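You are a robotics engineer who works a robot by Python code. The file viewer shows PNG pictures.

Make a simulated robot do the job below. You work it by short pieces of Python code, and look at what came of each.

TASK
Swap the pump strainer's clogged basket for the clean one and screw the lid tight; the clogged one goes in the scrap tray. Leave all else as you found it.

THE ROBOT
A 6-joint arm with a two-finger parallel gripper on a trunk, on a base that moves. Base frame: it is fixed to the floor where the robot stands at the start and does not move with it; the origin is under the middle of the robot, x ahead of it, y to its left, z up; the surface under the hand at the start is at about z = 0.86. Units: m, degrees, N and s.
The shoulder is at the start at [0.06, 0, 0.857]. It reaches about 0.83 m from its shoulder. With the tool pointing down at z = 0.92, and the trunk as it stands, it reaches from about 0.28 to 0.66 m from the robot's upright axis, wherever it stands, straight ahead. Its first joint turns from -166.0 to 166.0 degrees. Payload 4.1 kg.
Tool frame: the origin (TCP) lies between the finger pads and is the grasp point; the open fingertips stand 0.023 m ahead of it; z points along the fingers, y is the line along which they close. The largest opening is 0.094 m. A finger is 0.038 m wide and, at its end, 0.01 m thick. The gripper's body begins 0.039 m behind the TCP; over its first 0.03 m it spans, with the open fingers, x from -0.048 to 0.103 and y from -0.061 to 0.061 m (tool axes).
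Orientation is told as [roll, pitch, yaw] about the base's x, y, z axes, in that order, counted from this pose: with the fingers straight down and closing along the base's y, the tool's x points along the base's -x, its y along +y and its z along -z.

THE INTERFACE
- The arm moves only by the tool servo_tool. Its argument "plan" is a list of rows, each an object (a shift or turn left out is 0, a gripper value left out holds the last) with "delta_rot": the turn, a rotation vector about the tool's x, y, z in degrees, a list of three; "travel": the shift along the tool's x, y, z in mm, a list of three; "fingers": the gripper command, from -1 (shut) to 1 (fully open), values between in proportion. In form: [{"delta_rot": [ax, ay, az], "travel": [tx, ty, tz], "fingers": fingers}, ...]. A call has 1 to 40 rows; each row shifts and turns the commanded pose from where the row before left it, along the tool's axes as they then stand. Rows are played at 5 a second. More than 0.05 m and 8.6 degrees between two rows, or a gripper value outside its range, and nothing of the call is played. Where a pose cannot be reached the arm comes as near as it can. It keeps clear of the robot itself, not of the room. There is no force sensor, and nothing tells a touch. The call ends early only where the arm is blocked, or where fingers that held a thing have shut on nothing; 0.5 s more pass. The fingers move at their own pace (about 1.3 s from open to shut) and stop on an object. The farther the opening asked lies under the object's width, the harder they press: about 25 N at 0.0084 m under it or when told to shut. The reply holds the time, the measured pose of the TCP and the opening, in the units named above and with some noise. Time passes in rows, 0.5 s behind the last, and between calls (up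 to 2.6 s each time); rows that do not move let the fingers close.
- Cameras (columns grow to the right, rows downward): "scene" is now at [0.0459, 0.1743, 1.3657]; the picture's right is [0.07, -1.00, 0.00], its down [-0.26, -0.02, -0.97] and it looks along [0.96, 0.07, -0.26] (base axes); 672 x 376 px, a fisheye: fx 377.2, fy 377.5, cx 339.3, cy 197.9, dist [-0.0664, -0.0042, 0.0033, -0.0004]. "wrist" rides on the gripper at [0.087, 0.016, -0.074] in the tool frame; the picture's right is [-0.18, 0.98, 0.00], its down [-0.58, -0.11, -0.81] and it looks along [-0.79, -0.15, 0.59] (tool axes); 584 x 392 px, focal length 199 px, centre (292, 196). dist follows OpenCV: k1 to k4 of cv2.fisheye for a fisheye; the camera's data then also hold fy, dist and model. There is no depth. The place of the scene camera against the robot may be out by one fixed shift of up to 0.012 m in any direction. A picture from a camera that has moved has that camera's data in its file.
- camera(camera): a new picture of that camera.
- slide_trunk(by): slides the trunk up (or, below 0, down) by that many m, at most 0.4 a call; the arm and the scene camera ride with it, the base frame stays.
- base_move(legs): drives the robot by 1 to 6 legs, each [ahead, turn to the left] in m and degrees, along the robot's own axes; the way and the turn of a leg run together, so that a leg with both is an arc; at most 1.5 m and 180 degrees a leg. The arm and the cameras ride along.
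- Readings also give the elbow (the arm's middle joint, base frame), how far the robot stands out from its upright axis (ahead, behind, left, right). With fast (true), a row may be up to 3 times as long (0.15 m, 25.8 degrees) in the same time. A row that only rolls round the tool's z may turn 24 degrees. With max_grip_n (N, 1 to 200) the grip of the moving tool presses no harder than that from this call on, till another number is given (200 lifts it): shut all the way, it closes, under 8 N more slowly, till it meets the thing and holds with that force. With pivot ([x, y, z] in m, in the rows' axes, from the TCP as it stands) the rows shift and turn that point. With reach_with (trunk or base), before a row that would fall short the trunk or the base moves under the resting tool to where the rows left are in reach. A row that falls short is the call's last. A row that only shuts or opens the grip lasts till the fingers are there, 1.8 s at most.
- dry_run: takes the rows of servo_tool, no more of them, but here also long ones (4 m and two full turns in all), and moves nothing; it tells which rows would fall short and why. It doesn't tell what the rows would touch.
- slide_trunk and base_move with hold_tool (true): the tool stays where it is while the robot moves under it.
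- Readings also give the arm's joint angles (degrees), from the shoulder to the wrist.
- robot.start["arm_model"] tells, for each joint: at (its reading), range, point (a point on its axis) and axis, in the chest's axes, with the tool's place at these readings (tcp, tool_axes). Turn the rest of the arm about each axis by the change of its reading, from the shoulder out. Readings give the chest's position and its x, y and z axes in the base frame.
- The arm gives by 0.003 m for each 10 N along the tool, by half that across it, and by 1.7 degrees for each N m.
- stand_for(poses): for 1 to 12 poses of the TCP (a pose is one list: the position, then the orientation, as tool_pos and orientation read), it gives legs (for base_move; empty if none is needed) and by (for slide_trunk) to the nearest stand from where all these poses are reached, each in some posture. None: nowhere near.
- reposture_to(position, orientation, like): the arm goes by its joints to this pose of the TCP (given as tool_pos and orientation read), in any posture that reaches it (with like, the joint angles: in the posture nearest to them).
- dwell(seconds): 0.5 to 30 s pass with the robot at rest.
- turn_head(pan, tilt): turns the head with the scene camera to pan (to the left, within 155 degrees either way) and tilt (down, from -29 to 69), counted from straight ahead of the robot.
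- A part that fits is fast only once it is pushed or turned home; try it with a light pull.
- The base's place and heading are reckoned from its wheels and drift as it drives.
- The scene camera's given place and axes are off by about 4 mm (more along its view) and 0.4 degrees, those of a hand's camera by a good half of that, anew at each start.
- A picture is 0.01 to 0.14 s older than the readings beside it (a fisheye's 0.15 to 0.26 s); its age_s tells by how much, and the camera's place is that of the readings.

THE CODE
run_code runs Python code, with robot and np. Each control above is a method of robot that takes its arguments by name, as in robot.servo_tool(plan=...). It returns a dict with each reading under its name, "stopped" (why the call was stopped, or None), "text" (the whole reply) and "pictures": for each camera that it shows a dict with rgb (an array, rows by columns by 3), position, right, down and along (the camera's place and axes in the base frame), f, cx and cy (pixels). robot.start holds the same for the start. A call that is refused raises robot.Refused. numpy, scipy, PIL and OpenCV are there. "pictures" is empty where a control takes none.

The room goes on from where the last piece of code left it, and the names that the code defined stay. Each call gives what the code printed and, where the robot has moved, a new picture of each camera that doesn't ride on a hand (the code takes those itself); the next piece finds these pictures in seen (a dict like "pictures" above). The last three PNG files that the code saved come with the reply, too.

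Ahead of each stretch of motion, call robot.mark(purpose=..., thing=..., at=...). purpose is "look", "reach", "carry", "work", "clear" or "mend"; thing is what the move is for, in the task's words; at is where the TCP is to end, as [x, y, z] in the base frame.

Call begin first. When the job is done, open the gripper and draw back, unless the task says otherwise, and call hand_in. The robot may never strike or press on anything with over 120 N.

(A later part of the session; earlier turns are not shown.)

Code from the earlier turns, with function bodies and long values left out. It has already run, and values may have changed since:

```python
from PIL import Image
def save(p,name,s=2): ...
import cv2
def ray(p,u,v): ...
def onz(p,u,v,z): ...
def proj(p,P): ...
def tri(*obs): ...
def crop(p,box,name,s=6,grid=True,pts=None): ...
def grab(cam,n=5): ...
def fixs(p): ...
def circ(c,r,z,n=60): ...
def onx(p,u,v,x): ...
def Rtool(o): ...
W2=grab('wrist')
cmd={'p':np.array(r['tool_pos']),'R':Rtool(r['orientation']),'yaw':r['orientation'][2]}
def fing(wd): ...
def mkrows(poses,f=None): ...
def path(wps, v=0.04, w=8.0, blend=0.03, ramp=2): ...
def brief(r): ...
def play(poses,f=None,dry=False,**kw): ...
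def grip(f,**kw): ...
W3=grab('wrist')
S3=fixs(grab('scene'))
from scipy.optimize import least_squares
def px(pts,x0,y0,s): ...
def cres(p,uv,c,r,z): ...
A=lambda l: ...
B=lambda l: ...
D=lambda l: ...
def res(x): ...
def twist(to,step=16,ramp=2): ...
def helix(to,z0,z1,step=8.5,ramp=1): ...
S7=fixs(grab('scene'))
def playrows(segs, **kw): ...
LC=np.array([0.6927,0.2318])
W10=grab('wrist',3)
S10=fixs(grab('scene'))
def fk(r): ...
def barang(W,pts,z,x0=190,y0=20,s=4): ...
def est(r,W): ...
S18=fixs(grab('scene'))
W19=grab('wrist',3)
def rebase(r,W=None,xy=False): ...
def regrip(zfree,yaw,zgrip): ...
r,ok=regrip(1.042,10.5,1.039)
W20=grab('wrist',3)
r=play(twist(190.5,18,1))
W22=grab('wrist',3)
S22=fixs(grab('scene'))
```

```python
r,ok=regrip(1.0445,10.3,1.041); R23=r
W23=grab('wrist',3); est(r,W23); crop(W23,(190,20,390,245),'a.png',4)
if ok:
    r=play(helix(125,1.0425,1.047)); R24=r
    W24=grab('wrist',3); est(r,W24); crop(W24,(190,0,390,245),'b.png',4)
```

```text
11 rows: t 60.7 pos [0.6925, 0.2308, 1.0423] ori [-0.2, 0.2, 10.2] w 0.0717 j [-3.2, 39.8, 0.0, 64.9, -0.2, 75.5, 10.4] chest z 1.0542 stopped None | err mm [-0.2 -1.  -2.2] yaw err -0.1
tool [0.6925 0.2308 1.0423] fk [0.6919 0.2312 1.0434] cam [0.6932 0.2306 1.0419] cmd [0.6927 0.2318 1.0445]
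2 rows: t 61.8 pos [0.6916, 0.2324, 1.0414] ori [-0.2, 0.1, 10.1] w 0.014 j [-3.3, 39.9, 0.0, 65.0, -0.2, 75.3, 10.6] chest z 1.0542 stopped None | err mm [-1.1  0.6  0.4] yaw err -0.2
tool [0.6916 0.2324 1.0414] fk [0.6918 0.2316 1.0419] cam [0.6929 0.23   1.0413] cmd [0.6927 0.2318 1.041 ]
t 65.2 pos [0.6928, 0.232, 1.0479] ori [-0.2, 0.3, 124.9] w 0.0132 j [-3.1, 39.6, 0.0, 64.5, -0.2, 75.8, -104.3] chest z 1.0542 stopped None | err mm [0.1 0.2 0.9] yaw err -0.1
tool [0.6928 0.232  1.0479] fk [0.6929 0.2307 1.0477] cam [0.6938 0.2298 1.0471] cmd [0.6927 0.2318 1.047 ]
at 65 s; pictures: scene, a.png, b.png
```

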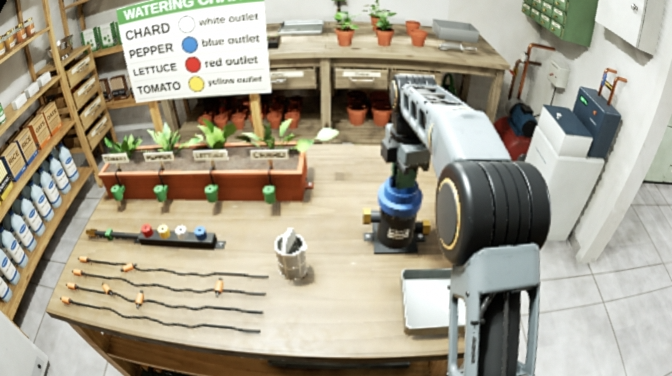

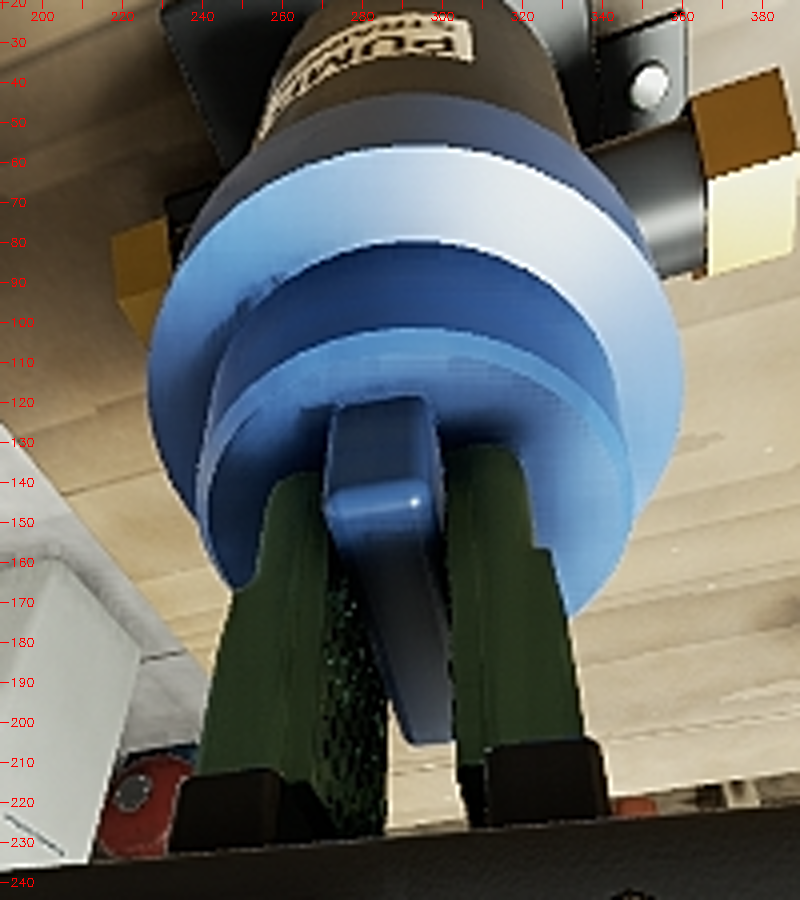

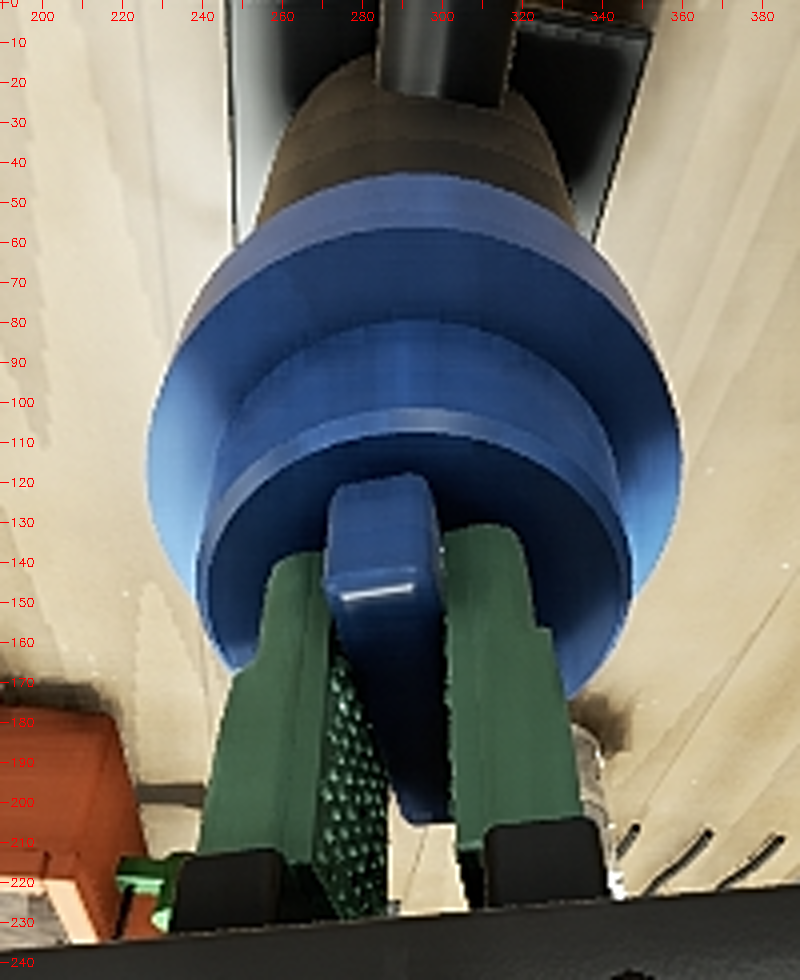

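```python
LP=np.array([0.515,0.281])
robot.mark(purpose='carry',thing="pump strainer's lid",at=[*LP,0.930])
P=path([[*LC,1.112,125],[0.56,0.2686,1.10,125],[*LP,1.0,125],[*LP,0.936,125]],v=.035,blend=.035,ramp=3)
r=play(P); R25=r
W25=grab('wrist',3); est(r,W25); save(W25,'w.png')
S25=fixs(grab('scene')); crop(S25,(355,165,445,265),'c.png',10)
```

```text
t 68.4 pos [0.5163, 0.2801, 0.9367] ori [-0.1, 0.2, 124.7] w 0.0132 j [-17.8, 24.4, 0.0, 109.9, -0.3, 45.6, -89.3] chest z 1.0542 stopped None | err mm [ 1.3 -0.9  0.7] yaw err -0.3
tool [0.5163 0.2801 0.9367] fk [0.5163 0.2808 0.9371] cam [0.5167 0.2815 0.9359] cmd [0.515 0.281 0.936]
at 68 s; pictures: scene, w.png, c.png
```

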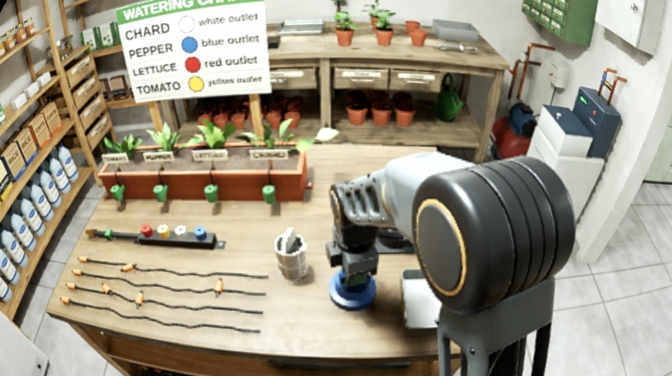

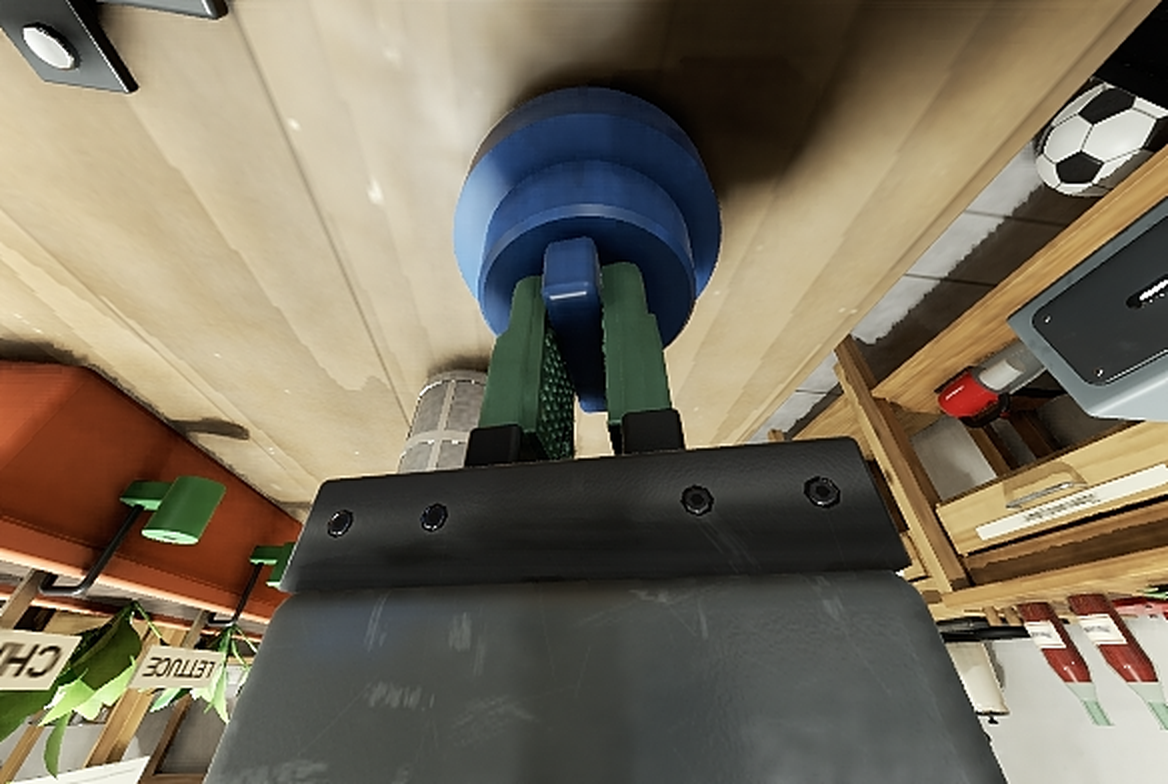

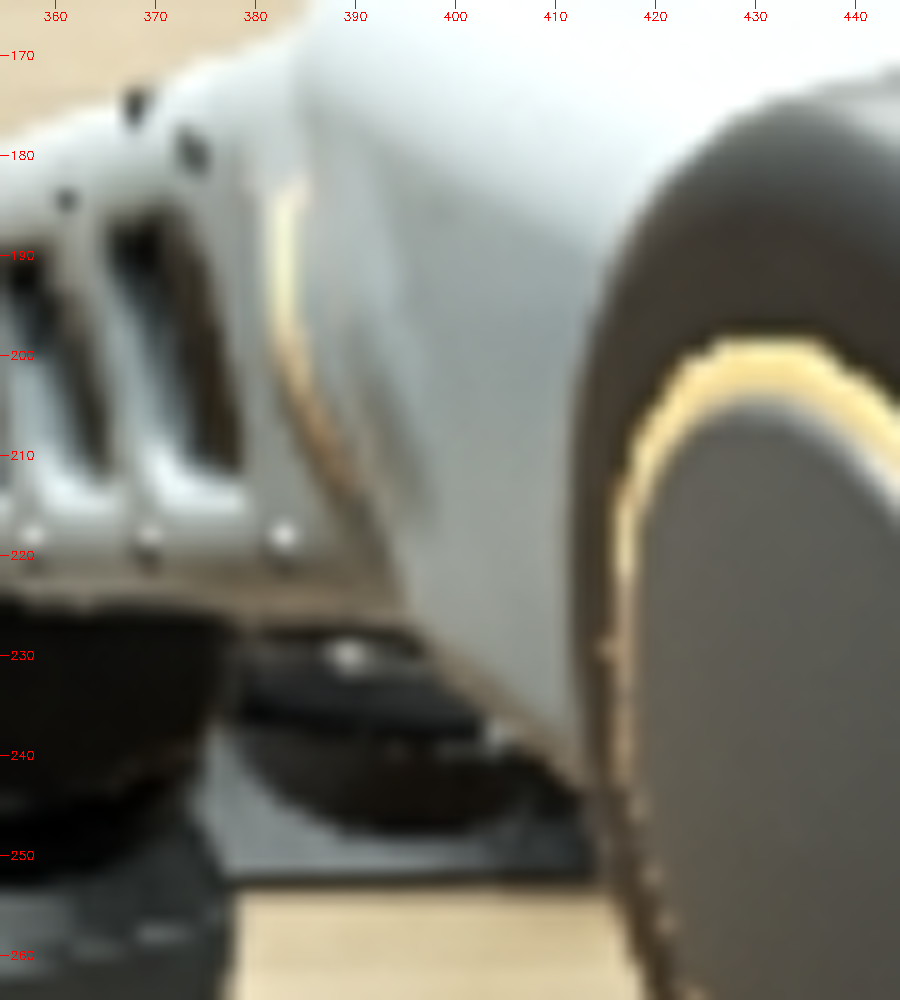

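```python
r=play([[*LP,0.932,125],[*LP,0.929,125],[*LP,0.9265,125]]); R26=r
W26=grab('wrist',3); LIDSET=est(r,W26); save(W26,'w.png')
```

```text
t 69.2 pos [0.5146, 0.2809, 0.9322] ori [-0.1, 0.2, 124.8] w 0.0133 j [-17.9, 25.1, 0.0, 110.0, -0.2, 44.9, -89.3] chest z 1.0544 stopped None | err mm [-0.4 -0.1  5.7] yaw err -0.2
tool [0.5146 0.2809 0.9322] fk [0.5151 0.2811 0.9321] cam [0.5167 0.2818 0.9308] cmd [0.515  0.281  0.9265]
at 69 s; pictures: scene, w.png
```

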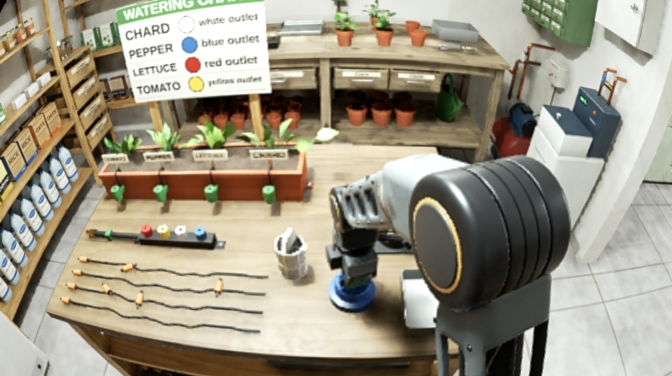

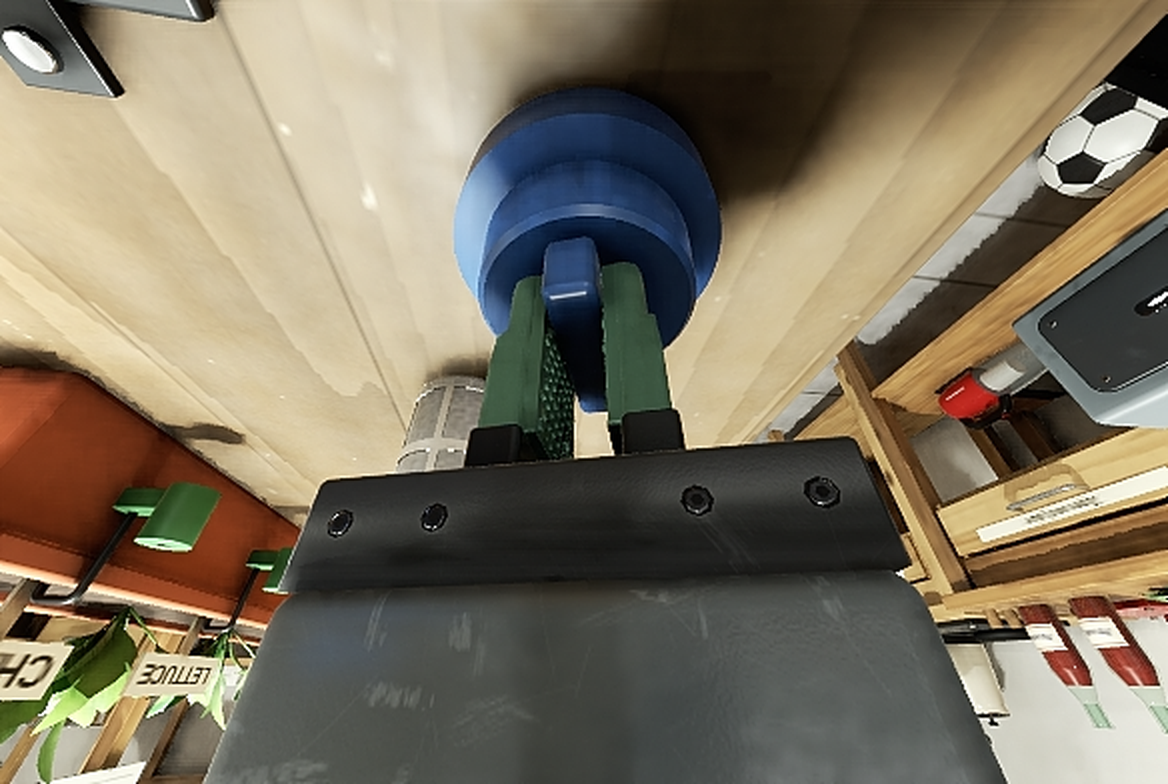

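```python
robot.mark(purpose='clear',thing="pump strainer's lid",at=[*LP,1.0])
r=playrows([([[*LP,0.9305,125]],fing(.05)),('grip',fing(.05))])
robot.mark(purpose='reach',thing="clogged basket",at=[*LC,1.0])
r=play(path([[*LP,1.075,125],[0.675,0.2367,1.075,100]],v=.04,blend=.06)); R27=r
W27=grab('wrist',3); est(r,W27); save(W27,'w.png')
S27=fixs(grab('scene')); crop(S27,(355,165,445,265),'c.png',10)
```

```text
2 rows: t 70.4 pos [0.5146, 0.2812, 0.932] ori [-0.1, 0.2, 124.8] w 0.0496 j [-17.9, 25.0, 0.0, 110.1, -0.2, 44.8, -89.3] chest z 1.0542 stopped None | err mm [-0.4  0.2  1.5] yaw err -0.2
t 72.8 pos [0.6742, 0.2379, 1.0756] ori [0.2, 0.2, 99.8] w 0.0496 j [-4.4, 35.8, 0.0, 66.1, -0.2, 78.4, -78.1] chest z 1.0542 stopped None | err mm [-0.8  1.2  0.6] yaw err -0.2
tool [0.6742 0.2379 1.0756] fk [0.6747 0.237  1.0752] cam [0.6748 0.2374 1.075 ] cmd [0.675  0.2367 1.075 ]
at 73 s; pictures: scene, w.png, c.png
```

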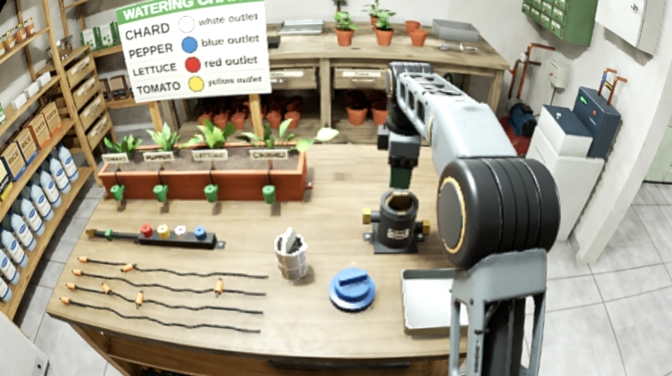

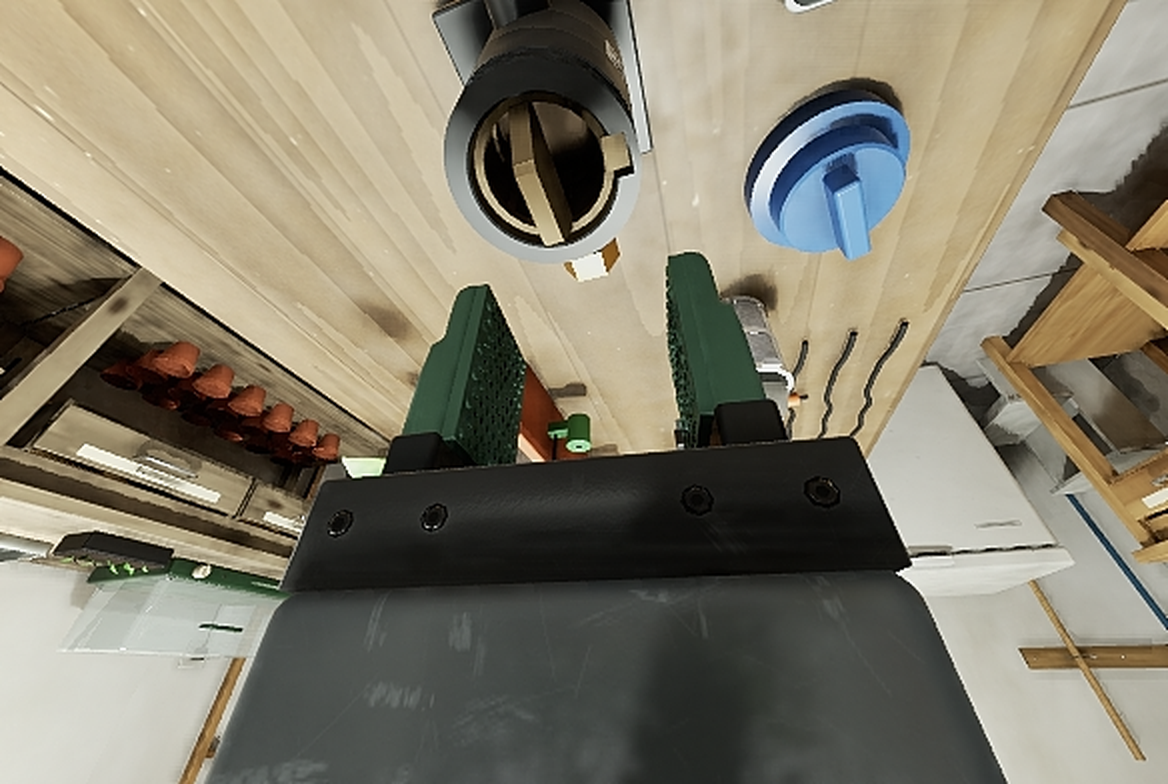

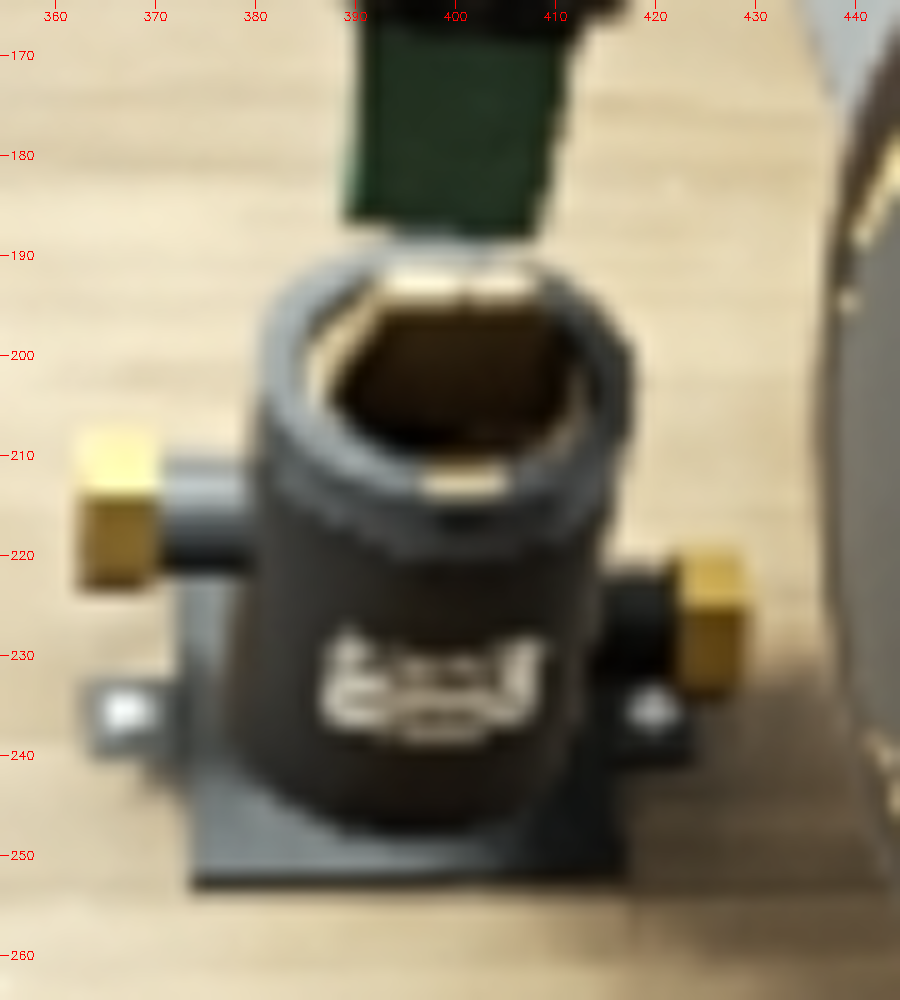

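```python
def bright(p,g=.55):
    q=dict(p); q['rgb']=(255*(p['rgb']/255.)**g).astype(np.uint8); return q
W27=grab('wrist',8)
crop(bright(W27),(210,15,335,140),'a.png',8)
```

```text
at 73 s; pictures: a.png
```

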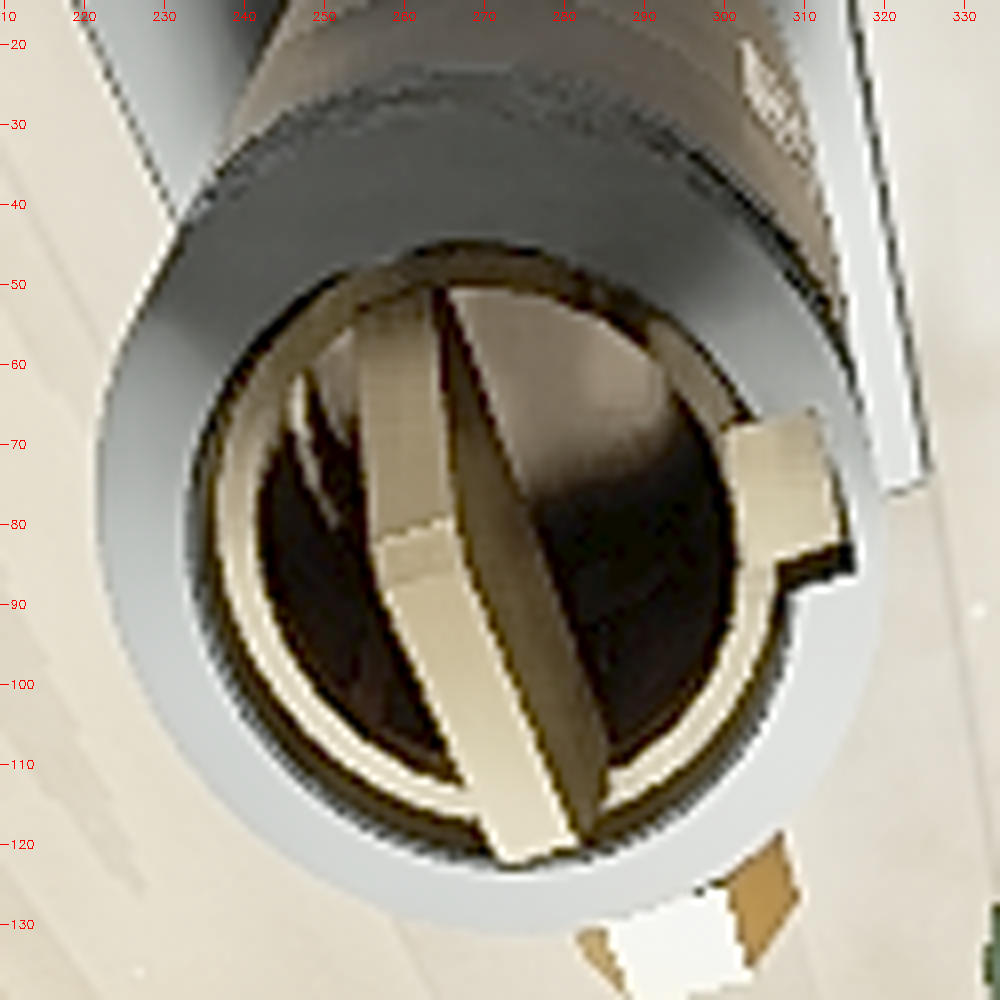

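```python
A=lambda l:px(l,210,15,8)
outer=A([(97,470),(110,600),(160,740),(260,860),(400,925),(520,935),(800,800),(860,690),(885,570),(120,340)])
bore=A([(183,520),(195,630),(250,745),(350,835),(450,868),(620,858),(720,785),(775,670),(690,335),(600,268),(470,240),(350,268),(250,340),(200,430)])
rimo=A([(217,520),(232,620),(285,720),(380,795),(450,818),(650,795),(730,710),(770,600)])
rimi=A([(258,520),(272,610),(320,700),(400,762),(450,783),(650,748),(710,665),(738,560),(715,430)])
def fitc(p,uv,c0,r0,z):
    f=least_squares(lambda x:cres(p,uv,x[:2],x[2],z),[*c0,r0],x_scale=.001,diff_step=1e-5); return f.x.round(4),np.std(f.fun).round(2)
for z in (.970,.973,.976,.979):
    print(z,fitc(W27,outer,LC,.04,z),fitc(W27,bore,LC,.03,z),fitc(W27,rimo,LC,.03,z),fitc(W27,rimi,LC,.025,z))
def quad(p,uv,z):
    q=np.array([onz(p,*a,z) for a in uv])
    print(z,'c',np.mean(q,0).round(4),'w',np.linalg.norm(q[0]-q[1]).round(4),np.linalg.norm(q[2]-q[3]).round(4),'l',np.linalg.norm(q[1]-q[2]).round(4),'dir',np.degrees(np.arctan2(*((q[2]+q[3])-(q[0]+q[1]))[1::-1])).round(1)); return q
for z in (.995,1.0,1.005): quad(W27,A([(383,590),(462,565),(580,842),(505,865)]),z)
quad(W27,A([(722,432),(812,408),(842,540),(750,566)]),.974)
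print([onz(W27,*a,.975).round(4) for a in A([(792,595),(857,572)])])
```

```text
0.97 (array([0.6928, 0.2352, 0.0428]), np.float64(0.65)) (array([0.6928, 0.2347, 0.0336]), np.float64(0.45)) (array([0.692 , 0.2318, 0.03  ]), np.float64(0.28)) (array([0.6915, 0.2305, 0.0261]), np.float64(0.4))
0.973 (array([0.6924, 0.2338, 0.0421]), np.float64(0.65)) (array([0.6925, 0.2332, 0.033 ]), np.float64(0.45)) (array([0.6917, 0.2305, 0.0295]), np.float64(0.28)) (array([0.6912, 0.2291, 0.0257]), np.float64(0.4))
0.976 (array([0.6921, 0.2323, 0.0414]), np.float64(0.65)) (array([0.6921, 0.2318, 0.0324]), np.float64(0.45)) (array([0.6914, 0.2291, 0.029 ]), np.float64(0.28)) (array([0.6909, 0.2278, 0.0253]), np.float64(0.4))
0.979 (array([0.6918, 0.2309, 0.0407]), np.float64(0.65)) (array([0.6918, 0.2304, 0.0319]), np.float64(0.45)) (array([0.6911, 0.2277, 0.0285]), np.float64(0.28)) (array([0.6906, 0.2264, 0.0248]), np.float64(0.4))
0.995 c [0.6918 0.2346 0.995 ] w 0.008 0.0088 l 0.0303 dir 107.6
1.0 c [0.6913 0.2318 1.    ] w 0.0078 0.0085 l 0.0294 dir 107.6
1.005 c [0.6907 0.2291 1.005 ] w 0.0075 0.0082 l 0.0284 dir 107.6
0.974 c [0.6615 0.2213 0.974 ] w 0.0091 0.0099 l 0.013 dir 105.8
[array([0.66  , 0.2315, 0.975 ]), array([0.6532, 0.2292, 0.975 ])]
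at 73 s; pictures: none, as the robot has not moved
```

```python
BC=np.array([0.692,0.2315])
r=play(path([[*BC,1.035,107.4],[*BC,1.003,107.4]],v=.025,blend=.015),fing(.03)); R28=r
W28=grab('wrist',5); est(r,W28); crop(bright(W28),(200,50,380,245),'a.png',5)
```

```text
t 74.4 pos [0.6915, 0.2319, 1.0045] ori [0.1, -0.1, 106.9] w 0.0295 j [-3.2, 41.3, 0.0, 69.1, 0.1, 69.7, -86.5] chest z 1.0542 stopped None | err mm [-0.5  0.4  1.5] yaw err -0.5
tool [0.6915 0.2319 1.0045] fk [0.6908 0.2318 1.0044] cam [0.6916 0.2322 1.0047] cmd [0.692  0.2315 1.003 ]
at 74 s; pictures: scene, a.png
```

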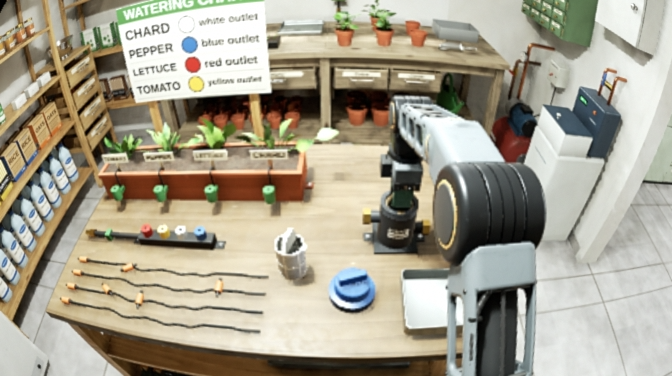

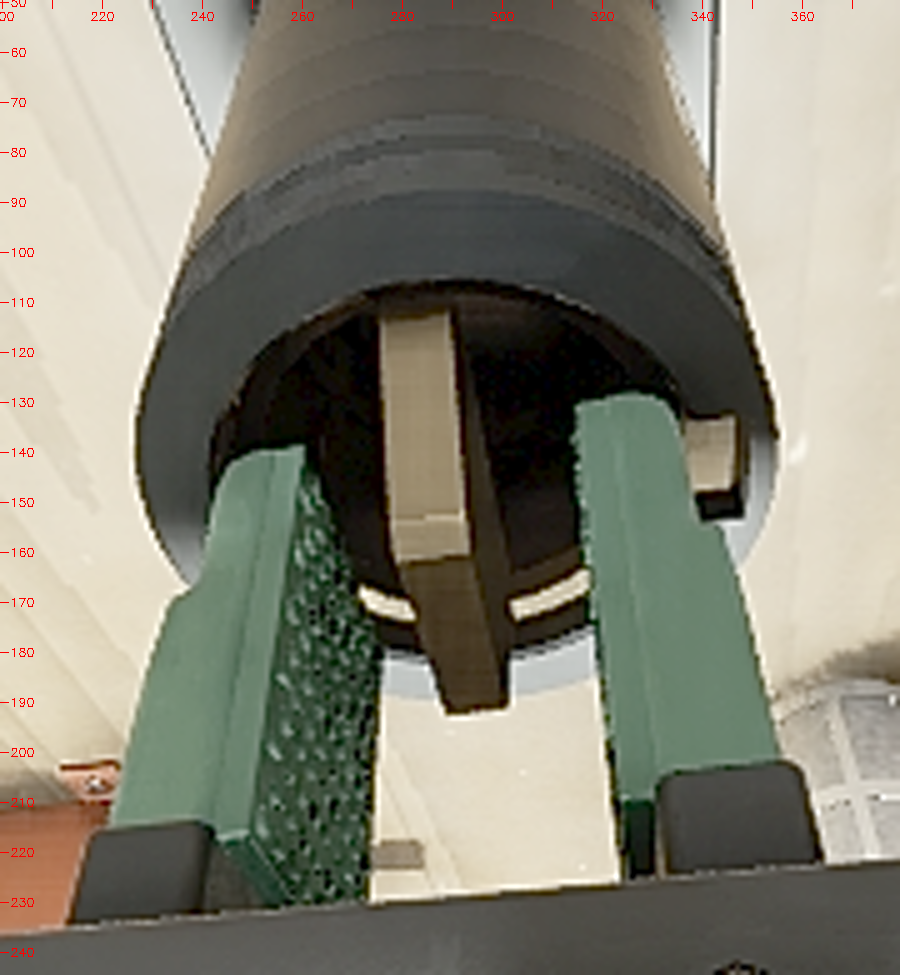

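```python
r=grip(-1); R29=r
W29=grab('wrist',5); SEAT=est(r,W29); crop(bright(W29),(200,50,380,245),'a.png',5)
TR=np.array([0.539,0.107])
if not r['stopped'] and 0.004<r['gripper_width']<0.01:
    robot.mark(purpose='carry',thing="clogged basket",at=[*TR,0.983])
    r=play(path([[0.6923,0.2315,1.108,107.4]],v=.02,ramp=2)); R30=r
    W30=grab('wrist',5); est(r,W30); crop(bright(W30),(200,0,380,245),'b.png',4)
    S30=fixs(grab('scene')); crop(S30,(355,135,445,265),'c.png',8)
```

```text
t 75.6 pos [0.6915, 0.232, 1.0045] ori [0.0, -0.1, 107.4] w 0.0075 j [-3.2, 41.3, 0.0, 69.1, 0.1, 69.7, -86.9] chest z 1.0542 stopped None | err mm [-0.5  0.5  1.5] yaw err 0.0
tool [0.6915 0.232  1.0045] fk [0.6908 0.2319 1.0044] cam [0.6922 0.2316 1.0055] cmd [0.692  0.2315 1.003 ]
t 77.5 pos [0.692, 0.2333, 1.1094] ori [0.0, -0.1, 107.4] w 0.0074 j [-3.2, 38.9, 0.0, 55.3, 0.1, 85.9, -86.9] chest z 1.0542 stopped None | err mm [-0.3  1.8  1.4] yaw err 0.0
tool [0.692  0.2333 1.1094] fk [0.692  0.2323 1.1088] cam [0.6921 0.2327 1.1089] cmd [0.6923 0.2315 1.108 ]
at 78 s; pictures: scene, a.png, b.png, c.png
```

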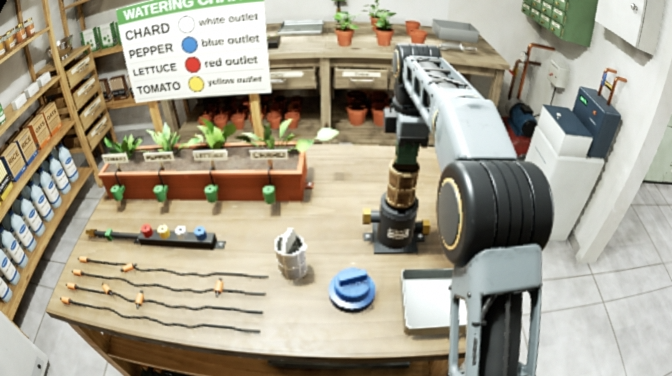

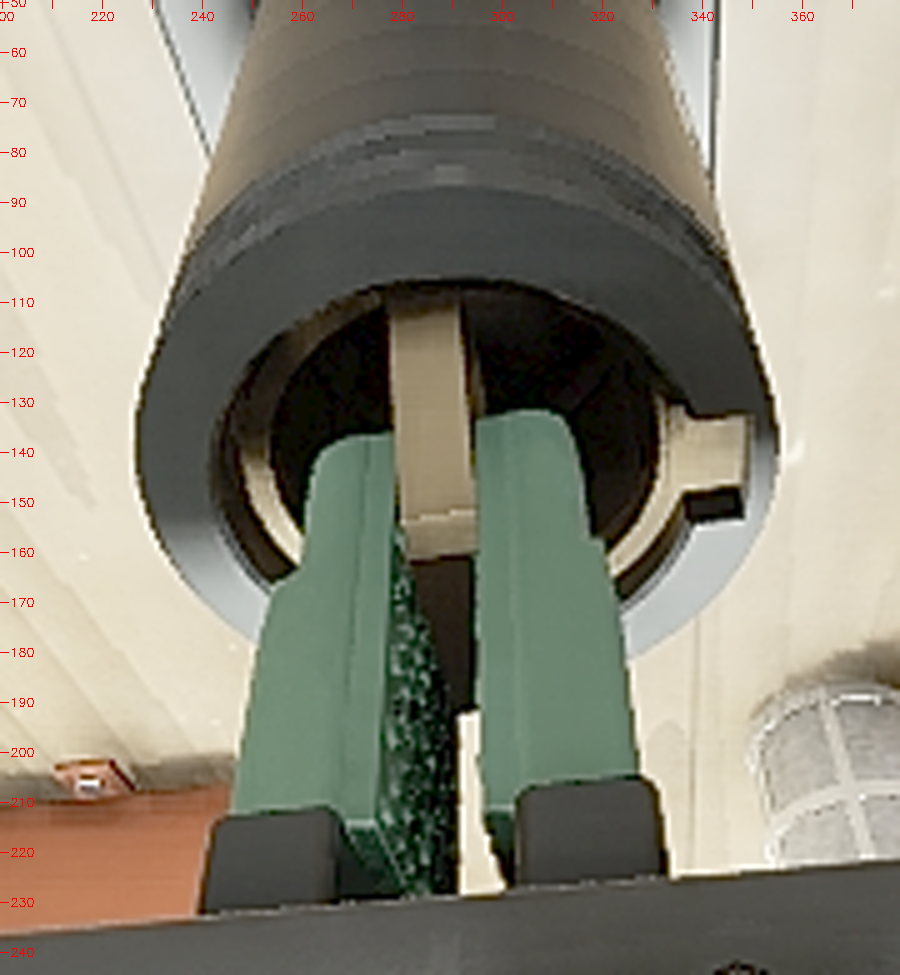

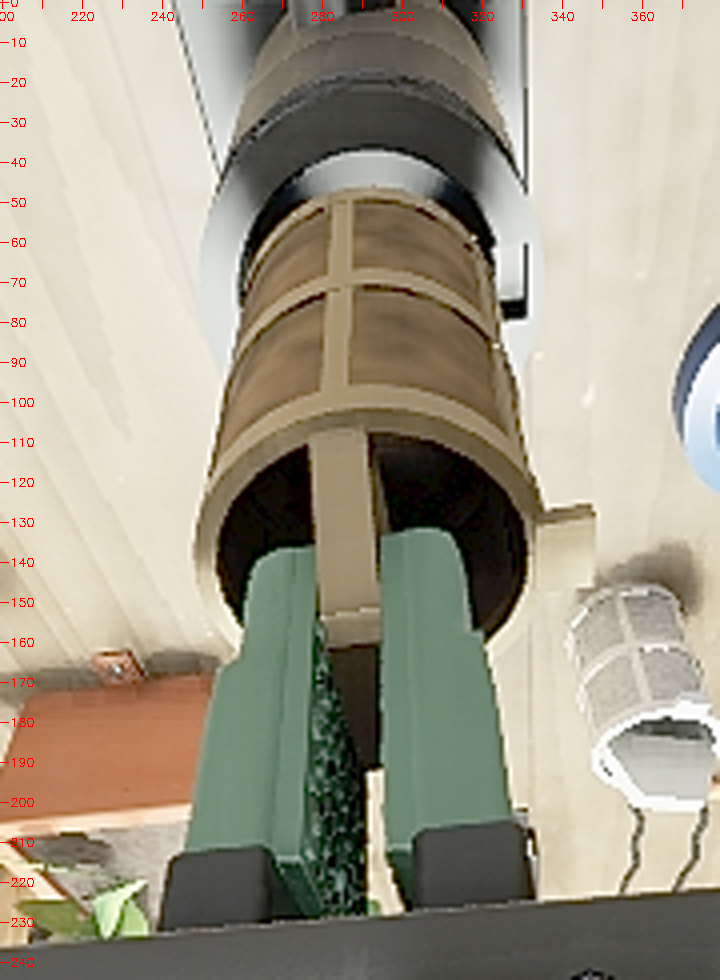

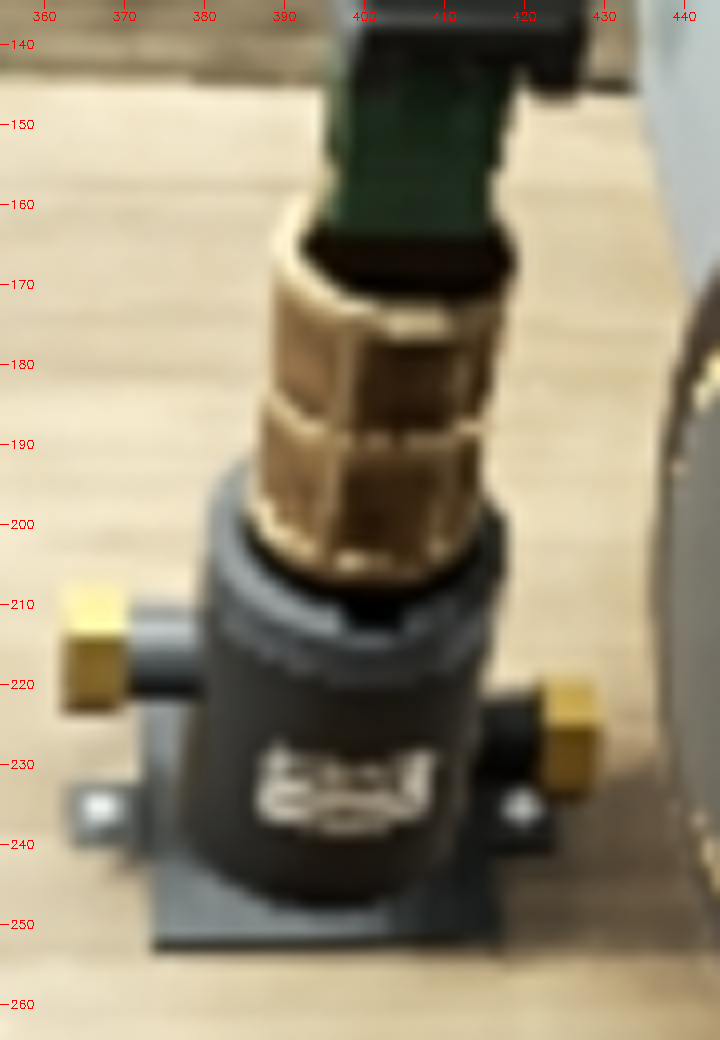

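```python
A=lambda l:px(l,200,0,4)
bot=A([(375,187),(330,192),(285,218),(255,262),(420,193),(465,222),(490,265)])
top=A([(360,408),(300,417),(240,455),(205,510),(195,555),(430,415),(490,448),(530,497)])
c=np.array([.692,.2325])
for n,uv in(('bot',bot),('top',top)):
    for rr in (.028,.029,.030):
        f=least_squares(lambda x:cres(W30,uv,x[:2],rr,x[2]),[*c,1.0 if n=='bot' else 1.07],x_scale=.001,diff_step=1e-5); print(n,rr,f.x.round(4),np.std(f.fun).round(2))
A5=lambda l:px(l,200,50,5)
print('notch corner',tri((W27,*px([(857,572)],210,15,8)[0]),(W29,*A5([(745,517)])[0]),(W30,*A([(527,315)])[0])))
print('fin far',tri((W27,*px([(542,853)],210,15,8)[0]),(W28,*A5([(477,711)])[0])),'near',tri((W27,*px([(422,577)],210,15,8)[0]),(W28,*A5([(433,559)])[0])))
print('lug',tri((W27,*px([(842,540)],210,15,8)[0]),(W28,*A5([(733,487)])[0])))
q=np.array([onz(W10,u/2,v/2,.89) for u,v in[(843,279),(814,396)]]);print(q)
q=np.array([onz(W3,u/2,v/2,.89) for u,v in[(226,200),(402,153),(482,312),(352,335)]]);print(q,q.mean(0))
crop(W10,(130,140,220,240),'a.png',10);crop(W30,(330,135,400,215),'b.png',12)
```

```text
bot 0.028 [0.692  0.2261 1.005 ] 0.35
bot 0.029 [0.6916 0.2291 0.9986] 0.35
bot 0.03 [0.6913 0.232  0.9922] 0.35
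top 0.028 [0.6924 0.2293 1.0782] 0.3
top 0.029 [0.692  0.2323 1.0745] 0.3
top 0.03 [0.6916 0.2353 1.0707] 0.3
notch corner (array([0.65418922, 0.22764037, 0.97944816]), [0.000621599438033619, 0.0006556155144811568, 4.078978015636772e-05])
fin far (array([0.68735661, 0.24543644, 1.00117188]), [0.0007070121837023534, 0.000707012183702343]) near (array([0.69565726, 0.21595086, 1.00458949]), [0.0006517183659475085, 0.0006517183659477647])
lug (array([0.65562741, 0.22595382, 0.97614135]), [0.0006302808066198786, 0.0006302808066199011])
[[0.60844314 0.05605728 0.89      ]
 [0.47160987 0.01210854 0.89      ]]
[[0.44623803 0.15227366 0.89      ]
 [0.57805879 0.19338026 0.89      ]
 [0.61156907 0.0616319  0.89      ]
 [0.48205068 0.02140305 0.89      ]] [0.52947914 0.10717222 0.89      ]
at 78 s; pictures: a.png, b.png
```

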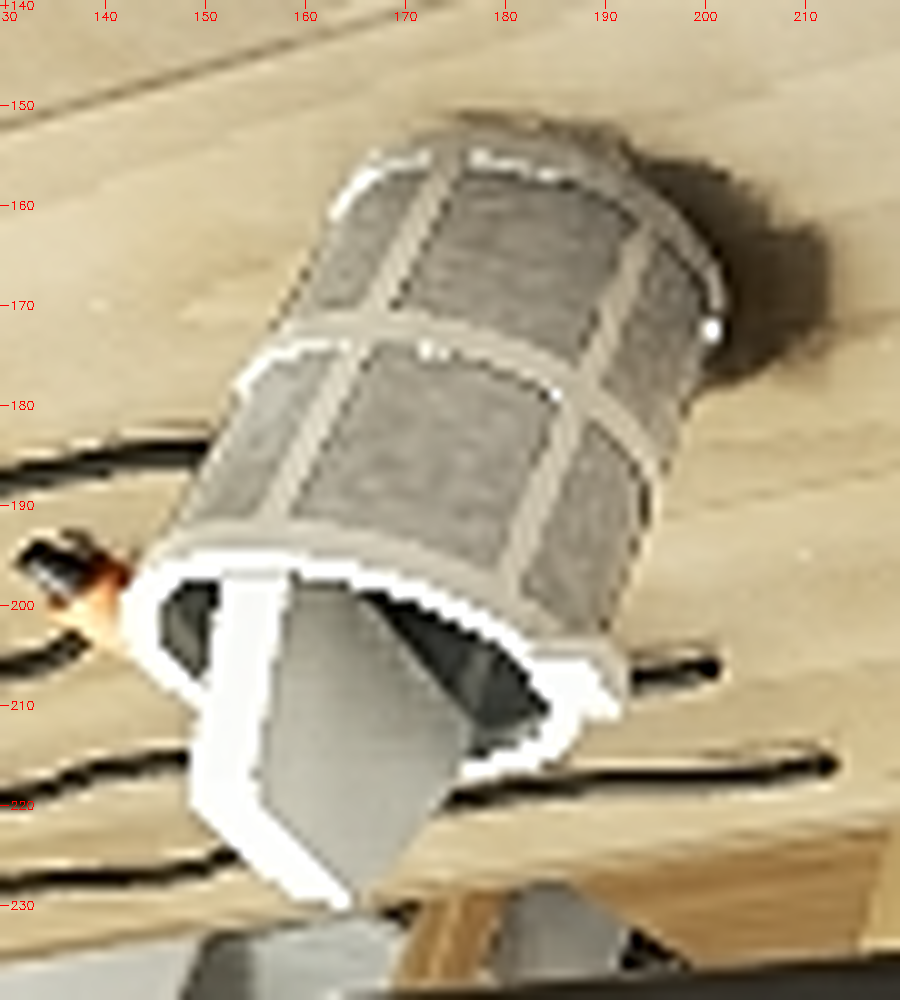

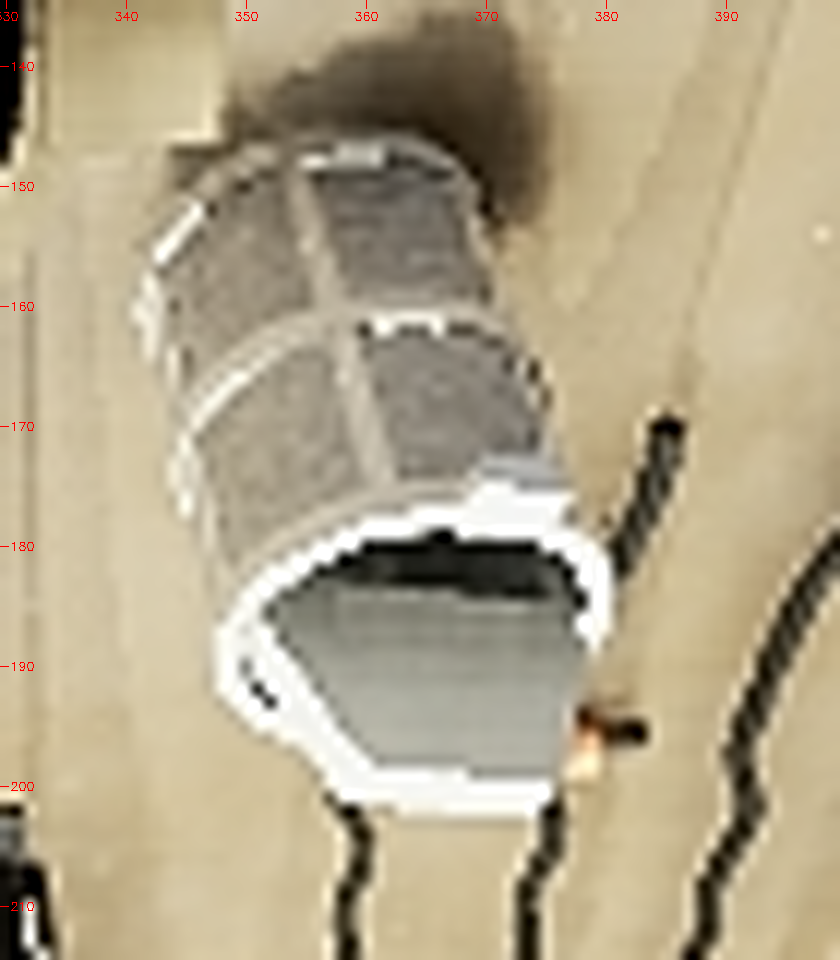

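```python
TR=np.array([0.532,0.107]); cmd['p']=cmd['p']+[0,0,.001]
robot.mark(purpose='carry',thing="clogged basket",at=[*TR,0.983])
P=path([[0.61,0.168,1.122,112],[*TR,1.07,120],[*TR,0.99,120]],v=.035,blend=.04,ramp=2)
P=np.vstack([P,[[*TR,0.9845,120],[*TR,0.981,120]]])
r=play(P); R31=r
W31=grab('wrist',5); est(r,W31); save(W31,'w.png')
S31=fixs(grab('scene')); crop(S31,(330,165,500,345),'c.png',5)
```

```text
t 80.3 pos [0.5303, 0.1075, 0.9876] ori [-0.1, 0.0, 119.5] w 0.0074 j [6.0, 10.5, 0.0, 119.7, 0.0, 49.7, -108.2] chest z 1.0544 stopped None | err mm [-1.7  0.5  6.6] yaw err -0.5
tool [0.5303 0.1075 0.9876] fk [0.5308 0.1072 0.9884] cam [0.5306 0.1078 0.9865] cmd [0.532 0.107 0.981]
at 80 s; pictures: scene, w.png, c.png
```

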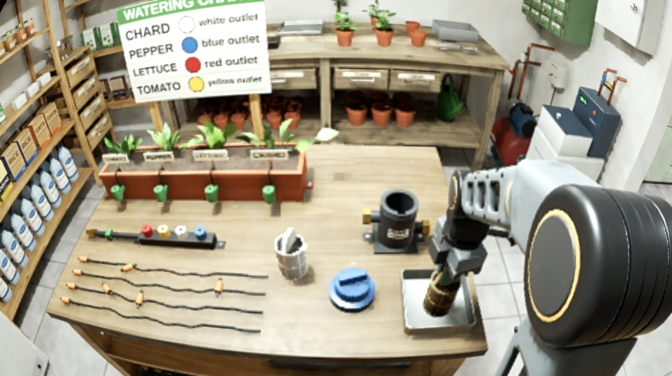

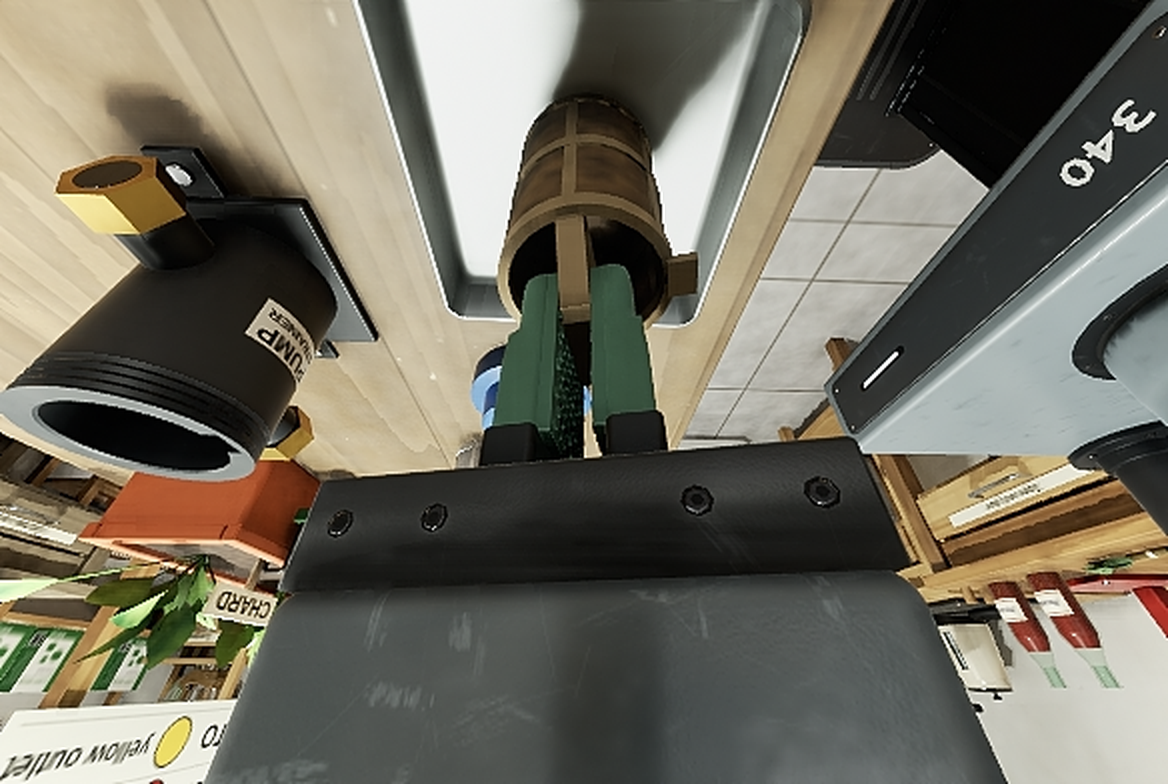

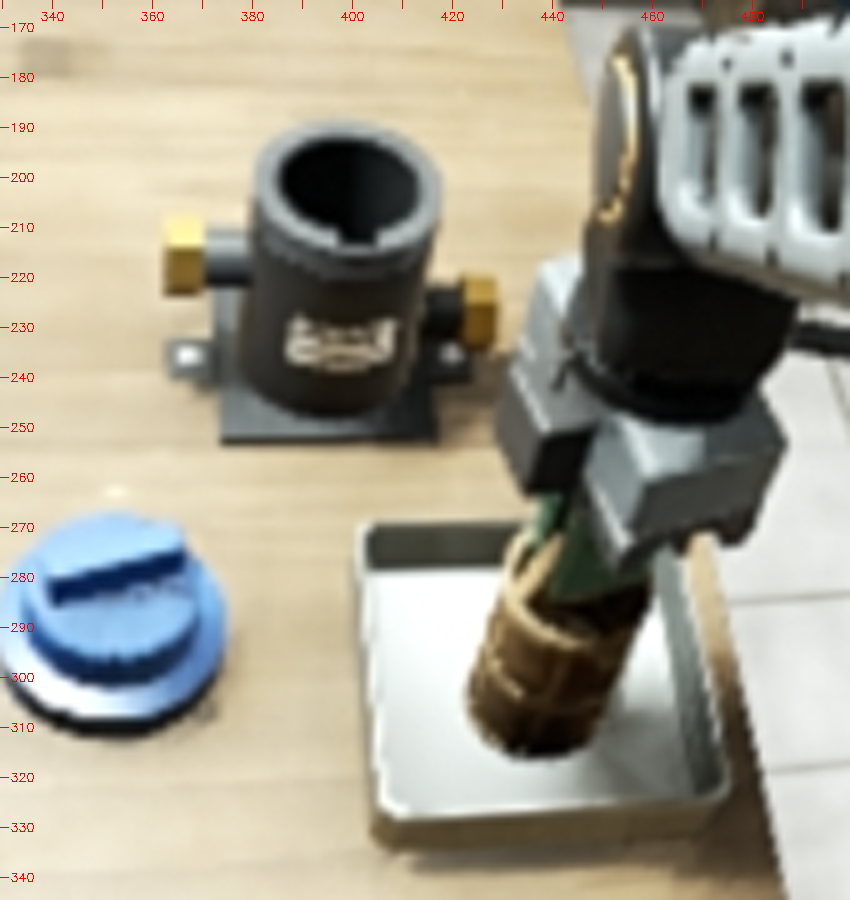

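```python
a=tri((W10,*px([(225,805)],130,140,10)[0]),(W30,*px([(355,787)],330,135,12)[0]),(W2,337.3,165.3))
b=tri((W10,*px([(325,897)],130,140,10)[0]),(W30,*px([(552,797)],330,135,12)[0]),(W2,343.6,150.5))
print(a,b); NB=(a[0]+b[0])[:2]/2; ny=np.degrees(np.arctan2(*(b[0]-a[0])[1::-1]))%360; print(NB,ny)
assert np.linalg.norm(NB-[.537,.42])<.008 and abs(ny-179)<8
robot.mark(purpose='clear',thing="clogged basket",at=[*TR,1.04])
r=playrows([([[*TR,0.9865,120]],fing(.045)),('grip',fing(.045))])
robot.mark(purpose='reach',thing="clean basket",at=[*NB,0.983])
r=play(path([[*TR,1.06,120],[*NB,1.06,ny],[*NB,1.025,ny]],v=.04,blend=.035)); R32=r
W32=grab('wrist',5); est(r,W32); crop(W32,(215,10,375,200),'a.png',5); save(W32,'w.png')
```

```text
(array([0.54888312, 0.41883375, 0.98040812]), [0.0005118293874226959, 0.0007332852055188367, 0.00022938779473383563]) (array([0.51807118, 0.42059428, 0.9787362 ]), [0.0012920092530613627, 0.0009691403142382086, 0.0010642098240674041])
[0.53347715 0.41971402] 176.72978909061231
2 rows: t 81.3 pos [0.5298, 0.108, 0.9859] ori [-0.1, 0.0, 119.9] w 0.0452 j [6.0, 10.5, 0.0, 120.1, 0.0, 49.4, -108.7] chest z 1.054 stopped None | err mm [-2.2  1.  -0.6] yaw err -0.1
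t 84.2 pos [0.5347, 0.4233, 1.0249] ori [0.1, -0.3, 176.5] w 0.0452 j [-28.9, 34.9, 0.0, 76.3, 0.2, 69.1, -130.2] chest z 1.0541 stopped None | err mm [ 1.2  3.6 -0.1] yaw err -0.23
tool [0.5347 0.4233 1.0249] fk [0.5345 0.4209 1.0244] cam [0.5347 0.4216 1.024 ] cmd [0.5335 0.4197 1.025 ]
at 84 s; pictures: scene, a.png, w.png
```

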